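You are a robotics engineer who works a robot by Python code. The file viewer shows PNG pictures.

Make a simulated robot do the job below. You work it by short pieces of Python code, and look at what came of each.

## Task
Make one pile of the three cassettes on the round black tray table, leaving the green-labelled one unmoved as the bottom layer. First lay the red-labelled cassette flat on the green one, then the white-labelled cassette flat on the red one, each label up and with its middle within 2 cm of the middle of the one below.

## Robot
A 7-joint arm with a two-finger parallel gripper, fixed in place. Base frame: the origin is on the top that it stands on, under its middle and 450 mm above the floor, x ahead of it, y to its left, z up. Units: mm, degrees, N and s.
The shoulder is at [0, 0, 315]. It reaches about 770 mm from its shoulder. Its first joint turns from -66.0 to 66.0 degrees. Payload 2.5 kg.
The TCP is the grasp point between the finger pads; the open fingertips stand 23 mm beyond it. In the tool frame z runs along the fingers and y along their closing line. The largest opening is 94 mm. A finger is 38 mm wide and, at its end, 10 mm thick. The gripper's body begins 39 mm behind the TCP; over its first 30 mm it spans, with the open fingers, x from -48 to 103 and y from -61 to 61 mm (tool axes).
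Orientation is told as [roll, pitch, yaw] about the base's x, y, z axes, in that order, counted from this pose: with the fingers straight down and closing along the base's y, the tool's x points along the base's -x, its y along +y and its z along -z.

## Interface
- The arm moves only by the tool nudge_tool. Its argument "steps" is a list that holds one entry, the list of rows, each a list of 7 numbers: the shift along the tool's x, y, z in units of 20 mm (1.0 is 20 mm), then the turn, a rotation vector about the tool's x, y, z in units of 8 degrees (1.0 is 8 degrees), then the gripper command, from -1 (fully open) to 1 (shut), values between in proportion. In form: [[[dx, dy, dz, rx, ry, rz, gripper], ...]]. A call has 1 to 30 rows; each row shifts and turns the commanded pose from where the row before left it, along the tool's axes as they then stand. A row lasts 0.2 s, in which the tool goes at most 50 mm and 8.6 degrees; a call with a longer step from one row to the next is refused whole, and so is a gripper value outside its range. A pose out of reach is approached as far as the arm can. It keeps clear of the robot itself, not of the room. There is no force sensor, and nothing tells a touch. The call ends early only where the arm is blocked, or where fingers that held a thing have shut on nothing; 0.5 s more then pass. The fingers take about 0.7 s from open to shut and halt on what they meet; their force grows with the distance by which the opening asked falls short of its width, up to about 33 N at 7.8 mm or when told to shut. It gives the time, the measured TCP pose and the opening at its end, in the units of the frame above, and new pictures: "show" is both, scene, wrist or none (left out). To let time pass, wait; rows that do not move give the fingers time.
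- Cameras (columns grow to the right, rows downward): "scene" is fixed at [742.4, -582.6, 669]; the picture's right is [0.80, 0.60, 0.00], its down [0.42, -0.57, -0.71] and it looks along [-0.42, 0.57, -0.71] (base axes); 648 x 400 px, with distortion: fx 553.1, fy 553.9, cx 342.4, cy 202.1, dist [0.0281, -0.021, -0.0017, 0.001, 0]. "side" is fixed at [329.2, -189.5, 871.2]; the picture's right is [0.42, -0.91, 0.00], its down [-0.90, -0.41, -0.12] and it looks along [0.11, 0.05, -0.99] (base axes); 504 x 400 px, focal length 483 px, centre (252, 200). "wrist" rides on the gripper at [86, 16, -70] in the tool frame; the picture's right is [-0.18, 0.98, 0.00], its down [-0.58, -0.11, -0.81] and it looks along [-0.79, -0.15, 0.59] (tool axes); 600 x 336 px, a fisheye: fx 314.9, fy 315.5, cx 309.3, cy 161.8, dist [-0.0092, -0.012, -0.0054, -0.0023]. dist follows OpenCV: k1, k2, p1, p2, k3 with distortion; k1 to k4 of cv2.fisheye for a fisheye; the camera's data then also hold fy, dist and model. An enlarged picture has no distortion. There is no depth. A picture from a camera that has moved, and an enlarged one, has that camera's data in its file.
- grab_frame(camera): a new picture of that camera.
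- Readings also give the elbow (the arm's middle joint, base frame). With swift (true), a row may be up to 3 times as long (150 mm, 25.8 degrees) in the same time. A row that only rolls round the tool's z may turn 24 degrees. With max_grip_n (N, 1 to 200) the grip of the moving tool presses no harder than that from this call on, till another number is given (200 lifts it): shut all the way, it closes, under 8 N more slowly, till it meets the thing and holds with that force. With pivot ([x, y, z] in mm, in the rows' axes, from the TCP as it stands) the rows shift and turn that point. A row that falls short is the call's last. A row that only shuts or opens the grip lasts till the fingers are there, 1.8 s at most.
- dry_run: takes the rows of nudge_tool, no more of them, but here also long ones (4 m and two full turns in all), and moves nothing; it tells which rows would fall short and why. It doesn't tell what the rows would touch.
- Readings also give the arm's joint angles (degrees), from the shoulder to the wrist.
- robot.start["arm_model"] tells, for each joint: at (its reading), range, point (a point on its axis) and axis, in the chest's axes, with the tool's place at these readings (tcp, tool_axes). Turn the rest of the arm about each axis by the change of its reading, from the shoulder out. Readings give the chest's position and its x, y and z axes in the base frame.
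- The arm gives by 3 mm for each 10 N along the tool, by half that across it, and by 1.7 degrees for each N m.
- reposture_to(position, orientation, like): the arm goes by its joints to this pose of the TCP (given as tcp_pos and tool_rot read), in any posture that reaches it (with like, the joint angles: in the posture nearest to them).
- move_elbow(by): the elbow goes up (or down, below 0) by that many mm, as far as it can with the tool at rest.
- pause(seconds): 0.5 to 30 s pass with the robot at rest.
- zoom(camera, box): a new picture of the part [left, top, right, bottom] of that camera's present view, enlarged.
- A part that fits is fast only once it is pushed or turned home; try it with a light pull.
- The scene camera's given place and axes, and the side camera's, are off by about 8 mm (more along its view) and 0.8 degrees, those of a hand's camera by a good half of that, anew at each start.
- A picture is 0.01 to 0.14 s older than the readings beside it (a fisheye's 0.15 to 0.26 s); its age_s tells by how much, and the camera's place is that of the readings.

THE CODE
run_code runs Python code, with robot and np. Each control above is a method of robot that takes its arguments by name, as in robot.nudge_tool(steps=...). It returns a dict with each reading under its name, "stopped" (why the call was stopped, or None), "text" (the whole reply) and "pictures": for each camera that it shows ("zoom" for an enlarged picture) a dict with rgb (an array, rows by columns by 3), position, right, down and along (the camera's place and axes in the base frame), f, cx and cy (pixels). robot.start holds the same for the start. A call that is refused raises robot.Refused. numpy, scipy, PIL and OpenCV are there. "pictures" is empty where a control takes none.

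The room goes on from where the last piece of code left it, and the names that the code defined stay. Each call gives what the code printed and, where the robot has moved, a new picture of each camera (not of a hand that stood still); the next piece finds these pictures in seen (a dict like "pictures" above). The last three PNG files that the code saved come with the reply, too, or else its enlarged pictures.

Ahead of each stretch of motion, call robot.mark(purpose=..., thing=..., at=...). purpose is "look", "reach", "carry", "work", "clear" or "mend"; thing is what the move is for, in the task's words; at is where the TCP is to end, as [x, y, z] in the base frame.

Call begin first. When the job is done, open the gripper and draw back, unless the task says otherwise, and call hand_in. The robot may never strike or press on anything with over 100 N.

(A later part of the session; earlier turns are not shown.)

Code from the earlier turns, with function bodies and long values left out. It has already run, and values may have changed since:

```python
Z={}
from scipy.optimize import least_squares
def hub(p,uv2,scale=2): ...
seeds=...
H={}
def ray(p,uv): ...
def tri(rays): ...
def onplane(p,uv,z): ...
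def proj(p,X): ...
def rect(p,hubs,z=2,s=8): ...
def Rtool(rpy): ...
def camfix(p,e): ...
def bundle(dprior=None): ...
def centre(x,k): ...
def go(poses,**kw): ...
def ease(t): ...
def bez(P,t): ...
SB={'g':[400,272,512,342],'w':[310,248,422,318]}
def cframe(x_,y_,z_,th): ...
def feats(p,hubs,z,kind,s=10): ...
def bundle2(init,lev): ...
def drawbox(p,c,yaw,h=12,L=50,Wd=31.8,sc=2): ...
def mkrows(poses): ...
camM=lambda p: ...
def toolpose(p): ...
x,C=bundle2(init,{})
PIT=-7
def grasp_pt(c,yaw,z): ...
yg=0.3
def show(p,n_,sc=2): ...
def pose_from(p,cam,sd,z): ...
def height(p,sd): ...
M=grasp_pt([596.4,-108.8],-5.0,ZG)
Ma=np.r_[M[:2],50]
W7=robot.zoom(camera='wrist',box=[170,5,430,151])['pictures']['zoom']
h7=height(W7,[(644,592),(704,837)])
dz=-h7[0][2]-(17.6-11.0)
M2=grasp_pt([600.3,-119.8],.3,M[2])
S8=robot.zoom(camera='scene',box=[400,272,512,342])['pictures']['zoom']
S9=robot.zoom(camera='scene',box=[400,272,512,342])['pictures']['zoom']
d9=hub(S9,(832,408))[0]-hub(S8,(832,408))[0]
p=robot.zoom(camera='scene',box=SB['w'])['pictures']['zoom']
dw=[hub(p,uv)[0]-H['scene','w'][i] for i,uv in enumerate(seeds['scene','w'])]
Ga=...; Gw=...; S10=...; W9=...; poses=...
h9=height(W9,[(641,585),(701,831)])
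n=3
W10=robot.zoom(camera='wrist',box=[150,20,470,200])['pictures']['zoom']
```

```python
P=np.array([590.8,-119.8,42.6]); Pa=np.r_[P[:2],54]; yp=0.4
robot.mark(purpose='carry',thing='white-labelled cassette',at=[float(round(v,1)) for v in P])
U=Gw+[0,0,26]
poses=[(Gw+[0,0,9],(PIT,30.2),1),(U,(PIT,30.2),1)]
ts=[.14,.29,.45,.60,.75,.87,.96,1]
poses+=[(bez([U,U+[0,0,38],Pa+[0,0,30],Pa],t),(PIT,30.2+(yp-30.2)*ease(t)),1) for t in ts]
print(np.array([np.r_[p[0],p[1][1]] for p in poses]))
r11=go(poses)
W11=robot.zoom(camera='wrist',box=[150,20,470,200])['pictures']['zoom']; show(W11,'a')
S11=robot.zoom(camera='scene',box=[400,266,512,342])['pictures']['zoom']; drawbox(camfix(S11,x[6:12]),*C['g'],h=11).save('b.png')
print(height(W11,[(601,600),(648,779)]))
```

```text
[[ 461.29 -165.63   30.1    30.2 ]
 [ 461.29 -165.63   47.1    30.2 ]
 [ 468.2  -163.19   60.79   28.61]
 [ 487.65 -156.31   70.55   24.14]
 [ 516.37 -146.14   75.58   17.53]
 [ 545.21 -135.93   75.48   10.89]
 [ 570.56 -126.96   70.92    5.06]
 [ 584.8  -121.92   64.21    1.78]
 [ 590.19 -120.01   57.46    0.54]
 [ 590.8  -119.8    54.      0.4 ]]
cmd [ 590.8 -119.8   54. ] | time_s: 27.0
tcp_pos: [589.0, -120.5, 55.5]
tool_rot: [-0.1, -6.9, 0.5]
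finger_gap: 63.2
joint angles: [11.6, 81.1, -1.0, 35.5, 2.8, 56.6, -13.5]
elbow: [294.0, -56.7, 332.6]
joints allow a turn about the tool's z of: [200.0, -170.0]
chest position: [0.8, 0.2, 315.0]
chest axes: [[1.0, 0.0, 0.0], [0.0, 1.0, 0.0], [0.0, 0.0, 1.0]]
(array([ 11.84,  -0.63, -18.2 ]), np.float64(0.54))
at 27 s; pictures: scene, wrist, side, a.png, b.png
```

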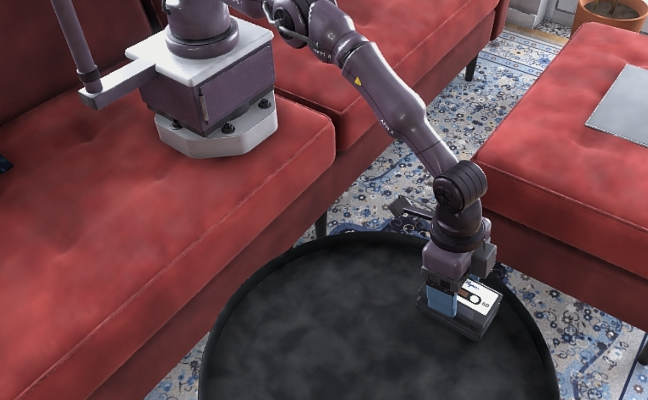

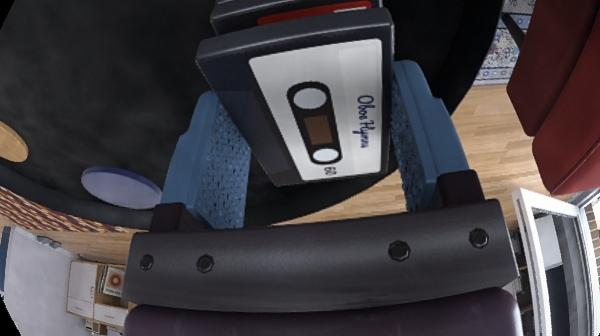

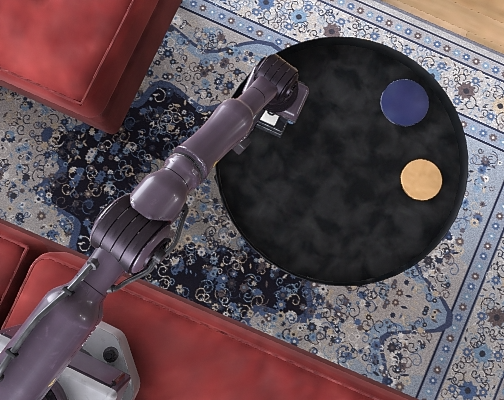

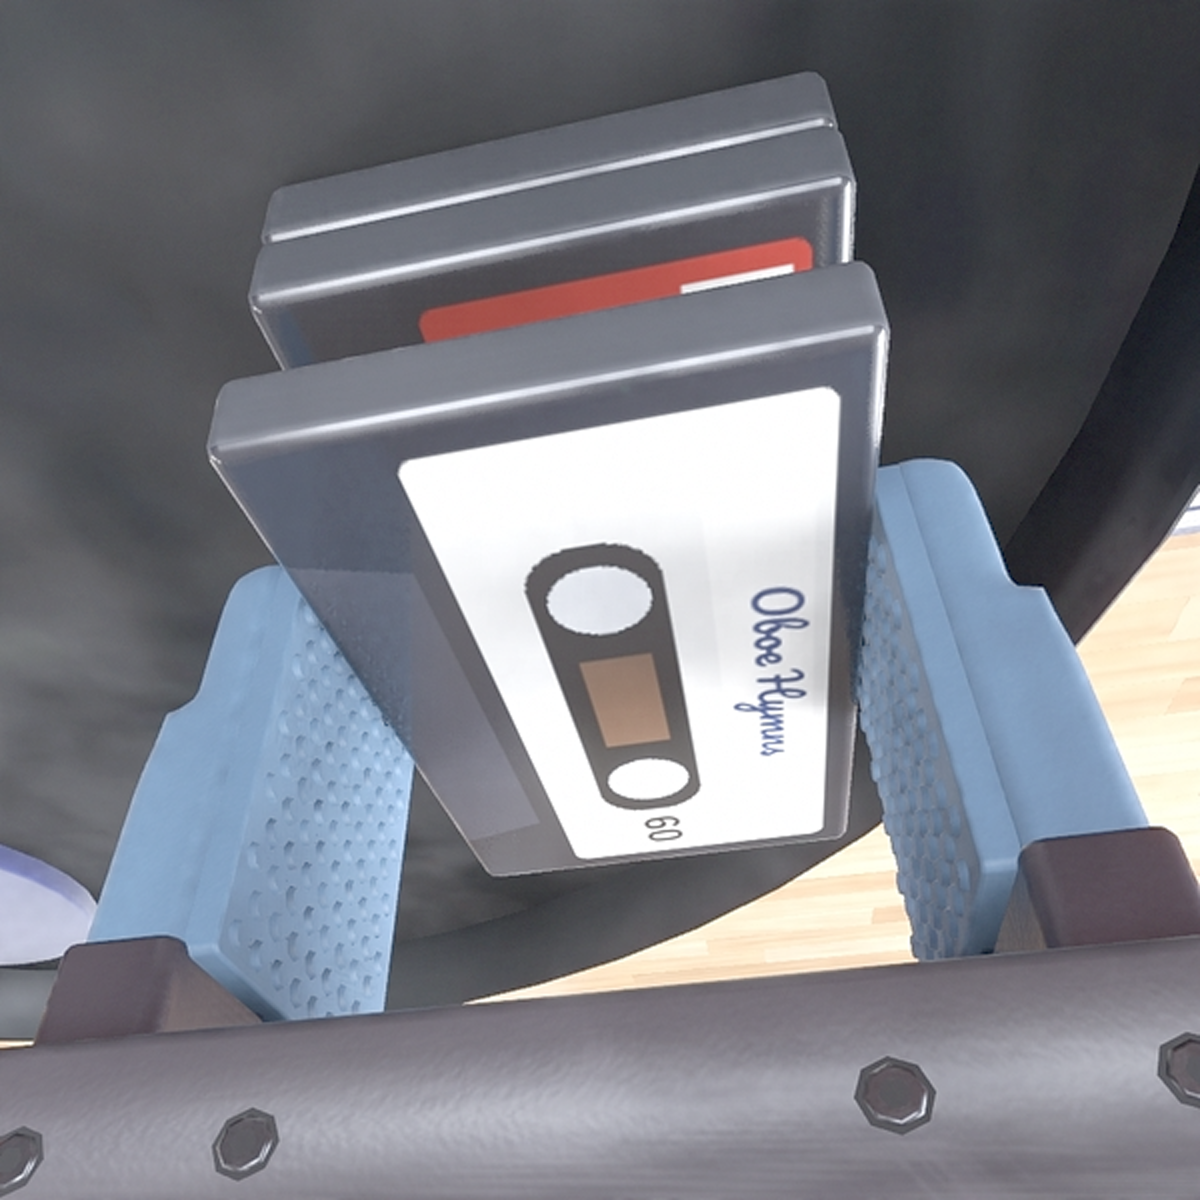

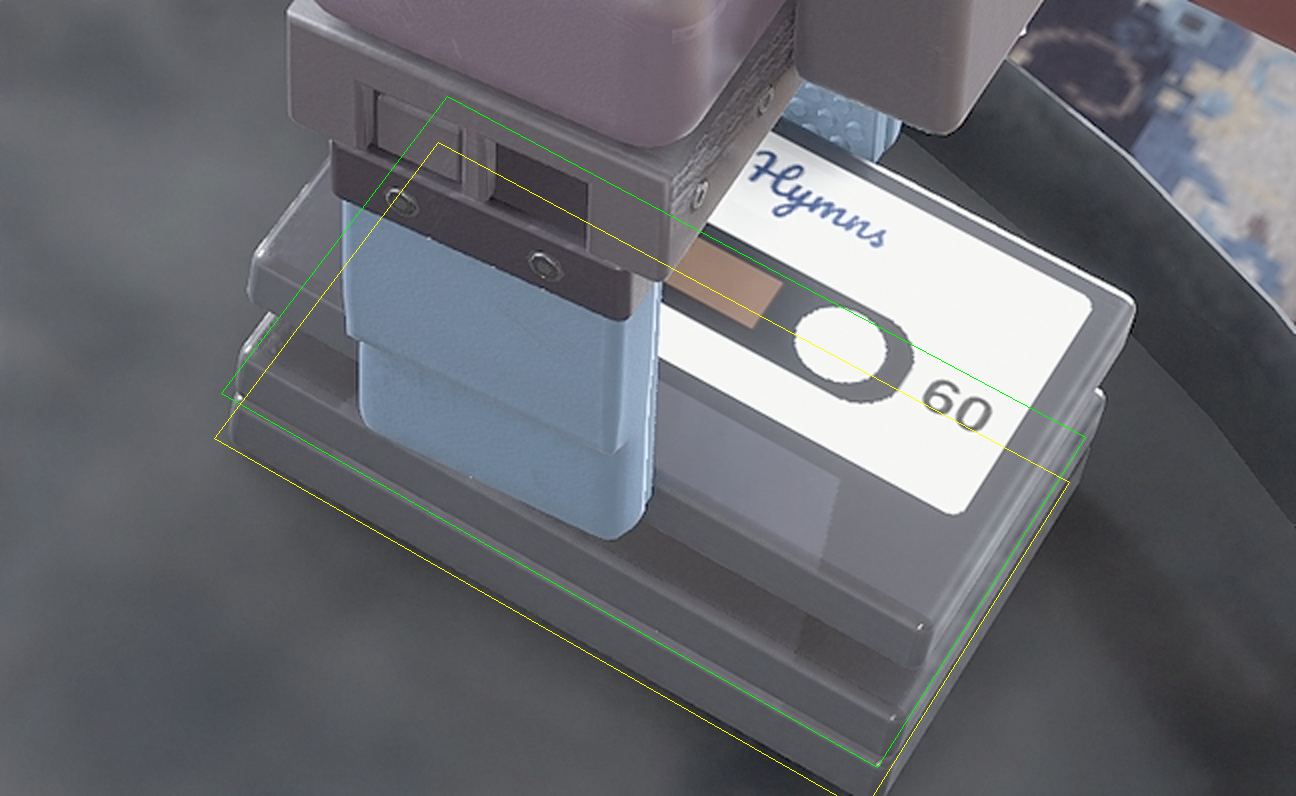

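```python
qw=camfix(W11,x[12:18]); qs=camfix(S11,x[6:12])
prs=[(qw,(255,299),(214,456),15),(qw,(846,181),(877,332),15),(qs,(893,716),(920,627),12.2),(qs,(245,350),(261,254),12.2)]
f=lambda d:np.ravel([proj(q,onplane(q,np.array(a)/2,z_)+d)-np.array(b)/2 for q,a,b,z_ in prs])
s=least_squares(f,[0,0,20]); print(s.x,s.fun)
P=Pa-s.x+[0,0,10.9]; print(P)
assert 41.5<P[2]<45 and np.abs(s.x[:2]).max()<4
robot.mark(purpose='carry',thing='white-labelled cassette',at=[float(round(v,1)) for v in P])
n=3
r12=go([(bez([Pa,np.r_[P[:2],50],P],ease(i/n)),(PIT,yp),1) for i in range(1,n+1)])
W12=robot.zoom(camera='wrist',box=[150,20,470,200])['pictures']['zoom']; show(W12,'a')
S12=robot.zoom(camera='scene',box=[400,266,512,342])['pictures']['zoom']; show(S12,'b')
```

```text
[ 0.11 -0.83 22.73] [ 0.11 -1.62  0.26  1.68  0.67 -0.91 -1.45  1.07]
[ 590.69 -118.97   42.17]
cmd [ 590.69 -118.97   42.17] | time_s: 28.1
tcp_pos: [589.1, -118.8, 43.2]
tool_rot: [-0.1, -7.2, 0.5]
finger_gap: 63.2
joint angles: [11.6, 82.7, -0.9, 34.6, 2.8, 55.8, -13.6]
elbow: [293.4, -61.8, 324.7]
joints allow a turn about the tool's z of: [190.0, -170.0]
chest position: [0.8, 0.2, 315.0]
chest axes: [[1.0, 0.0, 0.0], [0.0, 1.0, 0.0], [0.0, 0.0, 1.0]]
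at 28 s; pictures: scene, wrist, side, a.png, b.png
```

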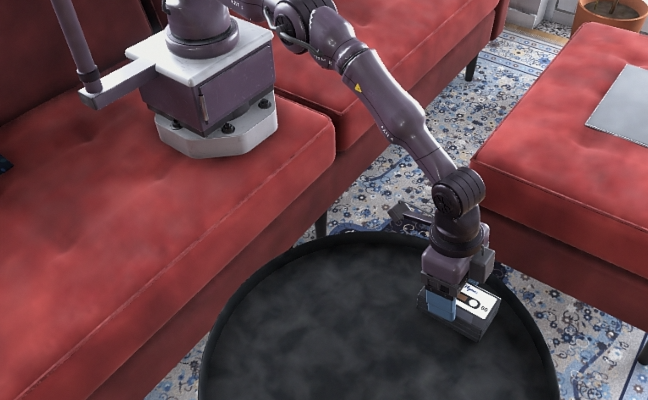

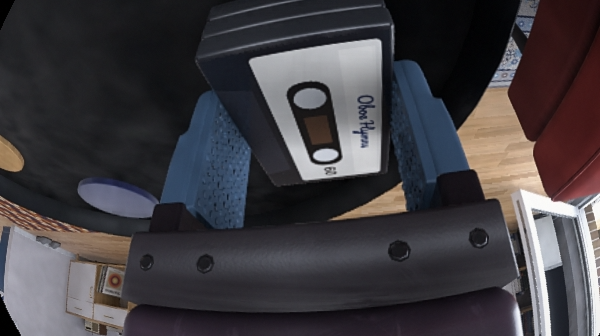

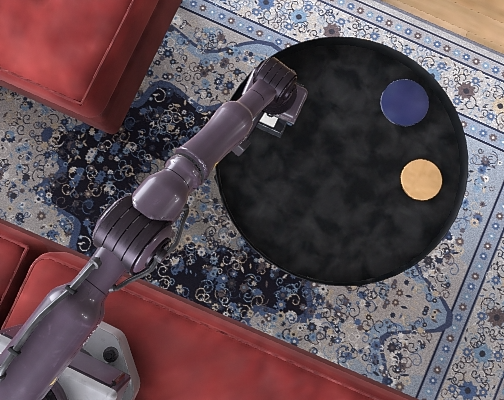

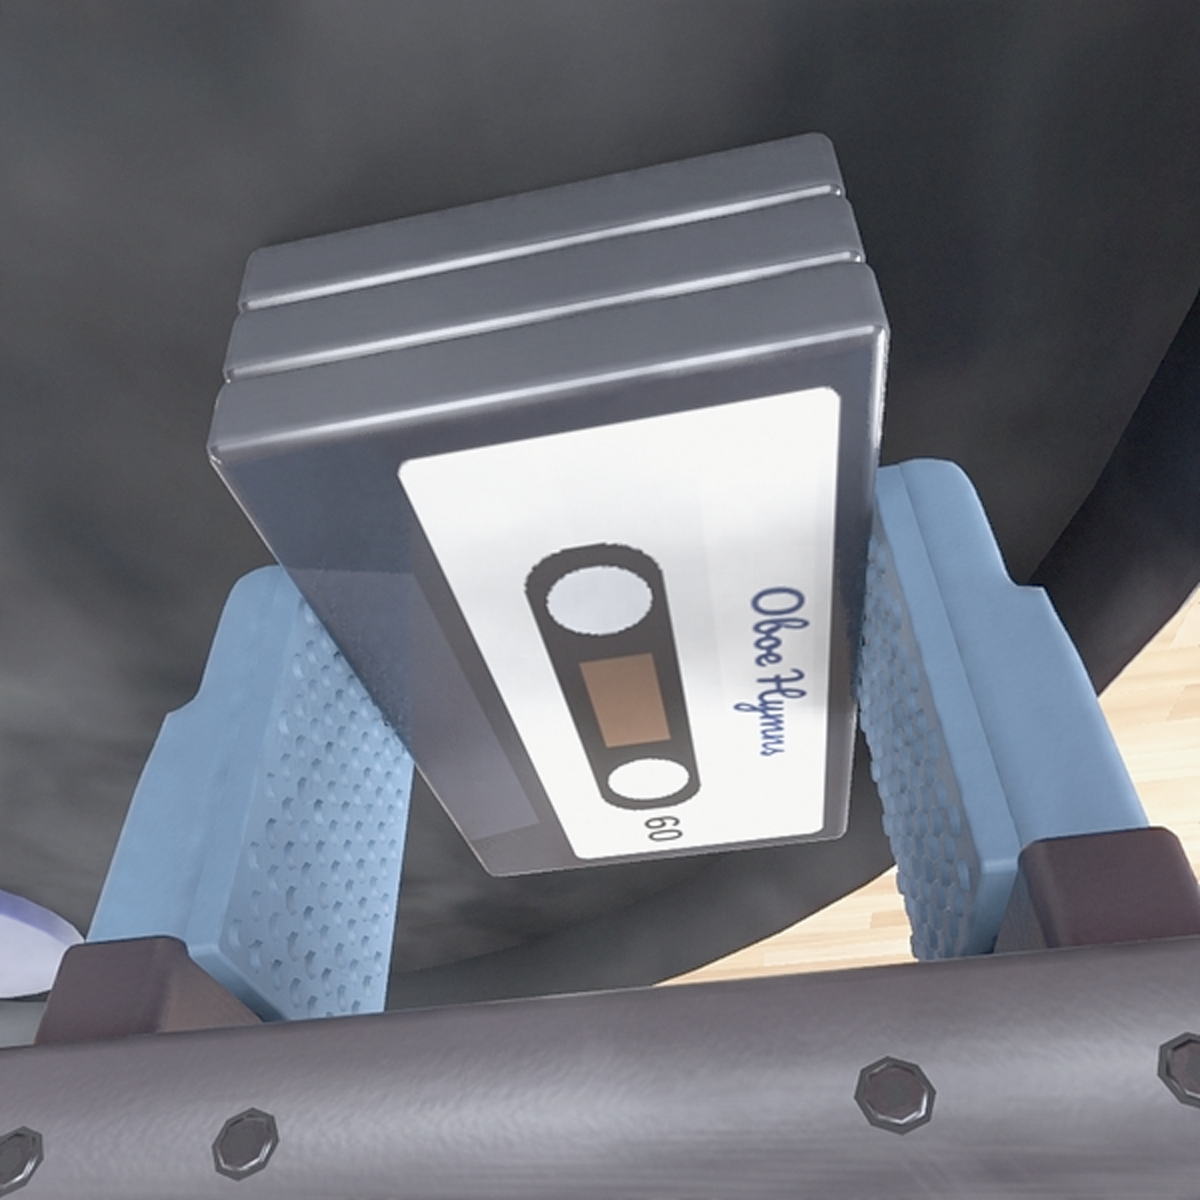

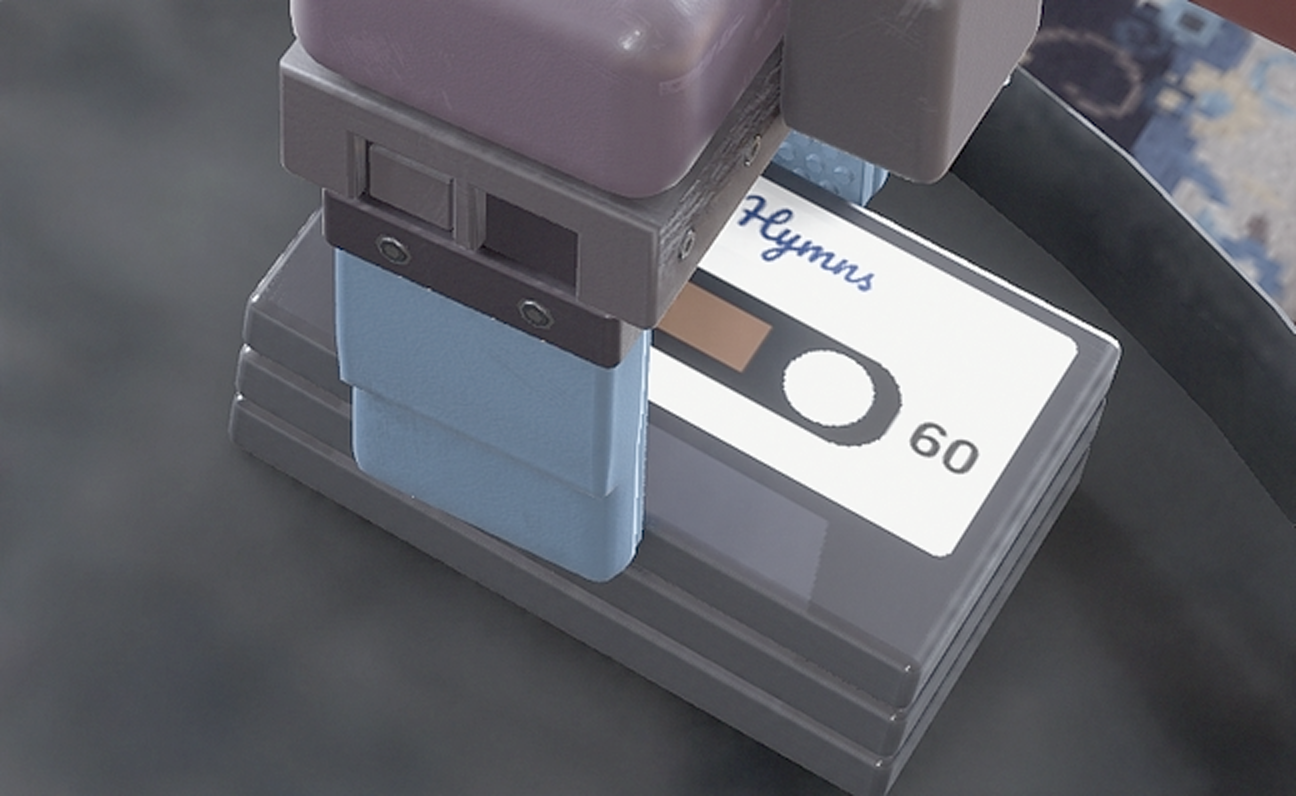

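```python
E=np.array([490.,-150.,170.])
robot.mark(purpose='clear',thing='white-labelled cassette',at=[float(v) for v in E])
go([(P,(PIT,yp),-0.72)])
S13=robot.zoom(camera='scene',box=[400,266,512,342])['pictures']['zoom']
d13=hub(S13,(829,388))[0]-hub(S12,(829,388))[0]; print('shift on release px',d13)
if np.abs(d13).max()<6:
    n=8
    poses=[(bez([P,P+[0,0,60],P+[-20,-5,110],E],ease(i/n)),(PIT,yp),-1) for i in range(1,n+1)]
    r13=go(poses)
    S14=robot.zoom(camera='scene',box=[400,266,512,342])['pictures']['zoom']; drawbox(camfix(S14,x[6:12]),*C['g'],h=11).save('a.png')
    D14=robot.zoom(camera='side',box=[232,70,320,140])['pictures']['zoom']; show(D14,'b')
```

```text
cmd [ 590.69 -118.97   42.17] | time_s: 28.6
tcp_pos: [589.1, -118.8, 43.1]
tool_rot: [0.0, -7.2, 0.5]
finger_gap: 81.0
joint angles: [11.6, 82.7, -0.9, 34.6, 2.8, 55.7, -13.6]
elbow: [293.4, -61.8, 324.7]
joints allow a turn about the tool's z of: [190.0, -170.0]
chest position: [0.8, 0.2, 315.0]
chest axes: [[1.0, 0.0, 0.0], [0.0, 1.0, 0.0], [0.0, 0.0, 1.0]]
shift on release px [0.27 0.42]
cmd [ 490. -150.  170.] | time_s: 30.6
tcp_pos: [488.0, -148.5, 170.7]
tool_rot: [0.0, -7.3, 0.5]
finger_gap: 93.8
joint angles: [17.7, 46.2, 0.0, 81.6, 3.2, 45.3, -20.4]
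elbow: [223.6, -70.4, 502.0]
joints allow a turn about the tool's z of: [220.0, -190.0]
chest position: [0.8, 0.2, 315.0]
chest axes: [[1.0, 0.0, 0.0], [0.0, 1.0, 0.0], [0.0, 0.0, 1.0]]
at 31 s; pictures: scene, wrist, side, a.png, b.png
```

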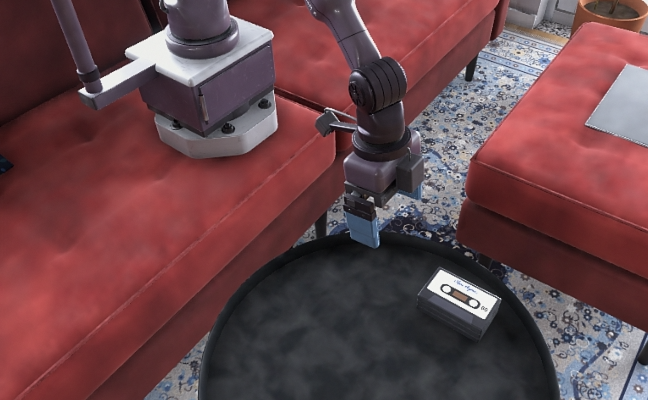

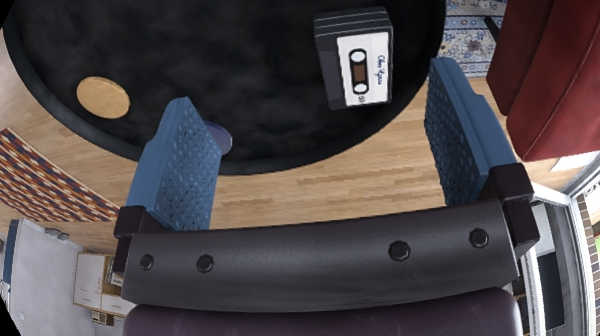

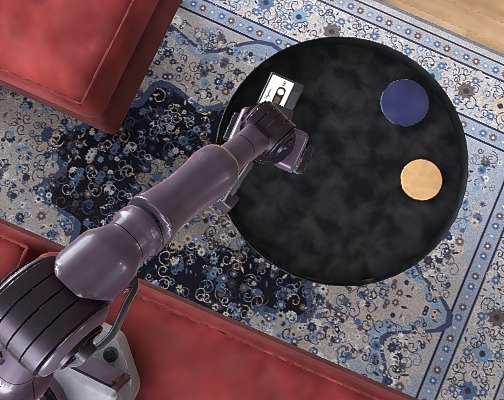

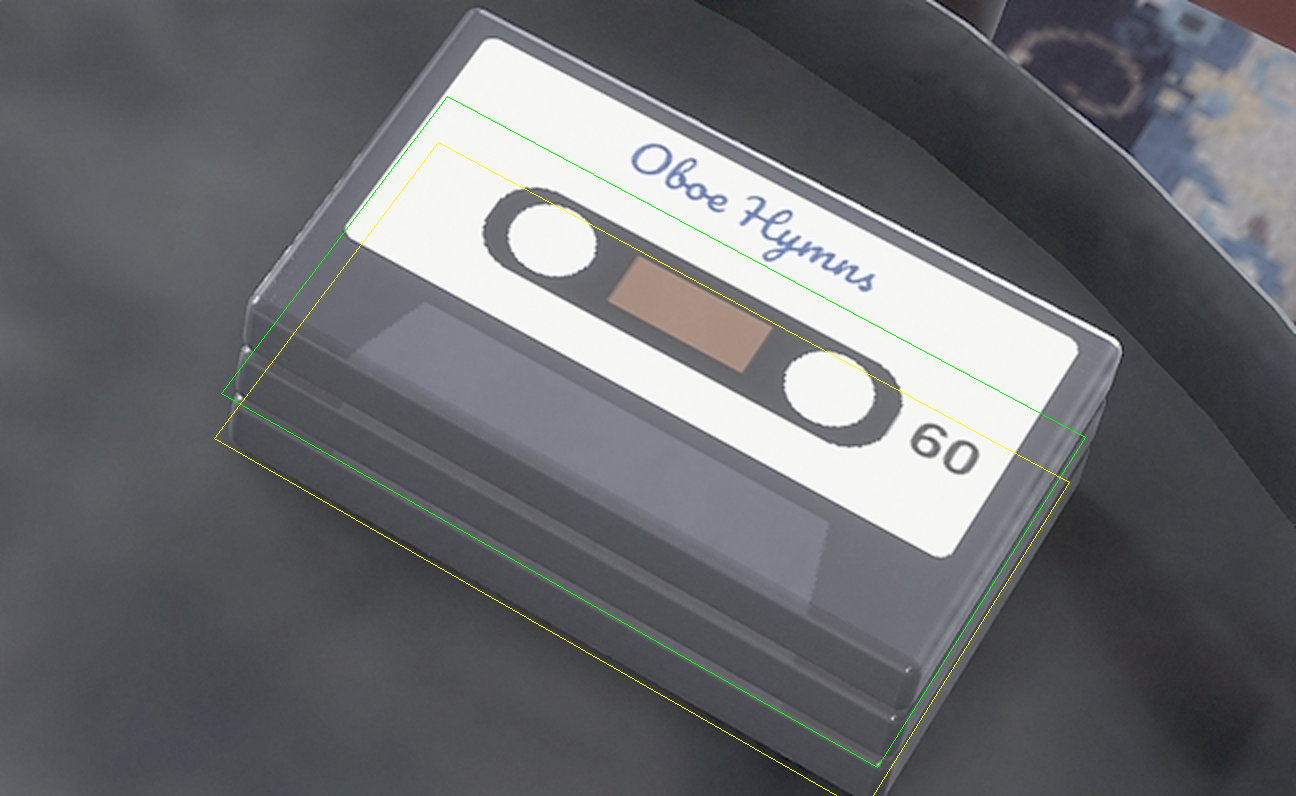

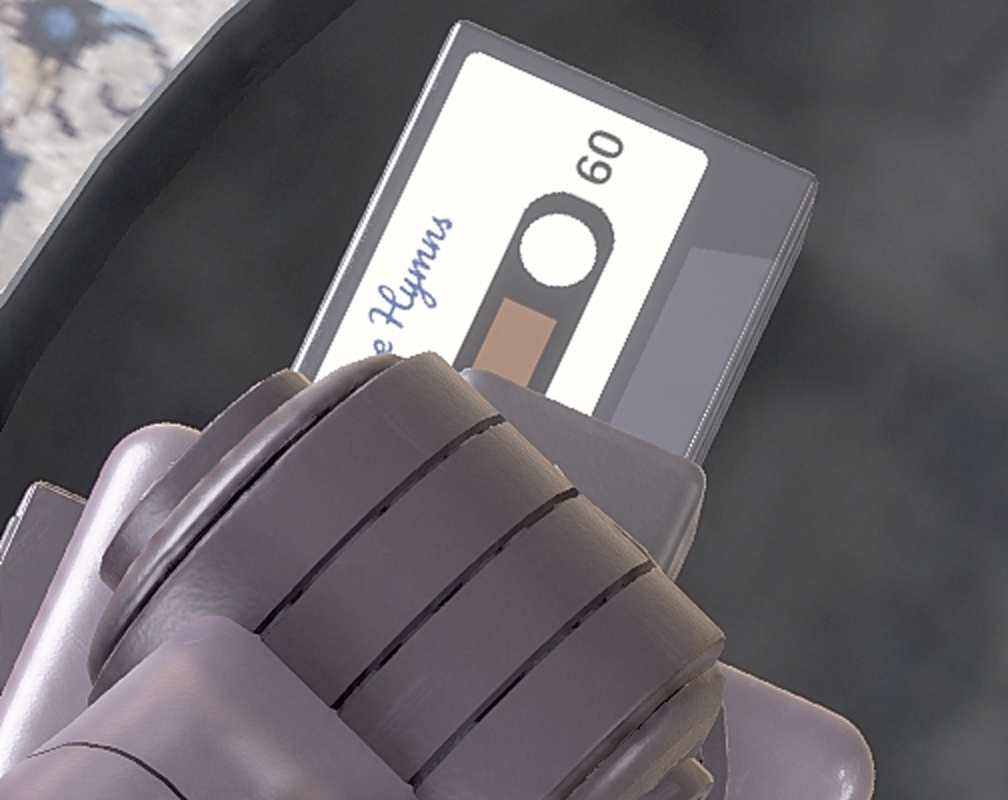

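```python
print('white',pose_from(S14,'scene',[(553,240),(829,388)],23.5))
print('red',pose_from(S10,'scene',[(532,246),(830,406)],12.6))
q=camfix(S14,x[6:12]); q0=camfix(Z['scene','g'],x[6:12])
print('green corners shift',[onplane(q,np.array(a)/2,1.2)-onplane(q0,np.array(b)/2,1.2) for a,b in(((239,398),(194,359)),((877,764),(886,760)))])
```

```text
white (array([ 601.36, -117.41,   23.5 ]), np.float64(0.65), np.float64(41.86))
red (array([ 601.49, -117.82,   12.6 ]), np.float64(0.63), np.float64(41.82))
green corners shift [array([1.41, 0.12, 0.  ]), array([1.13, 0.62, 0.  ])]
at 31 s; pictures: none, as the robot has not moved
```

Request:
hand_in()

```text
Handed in.
```

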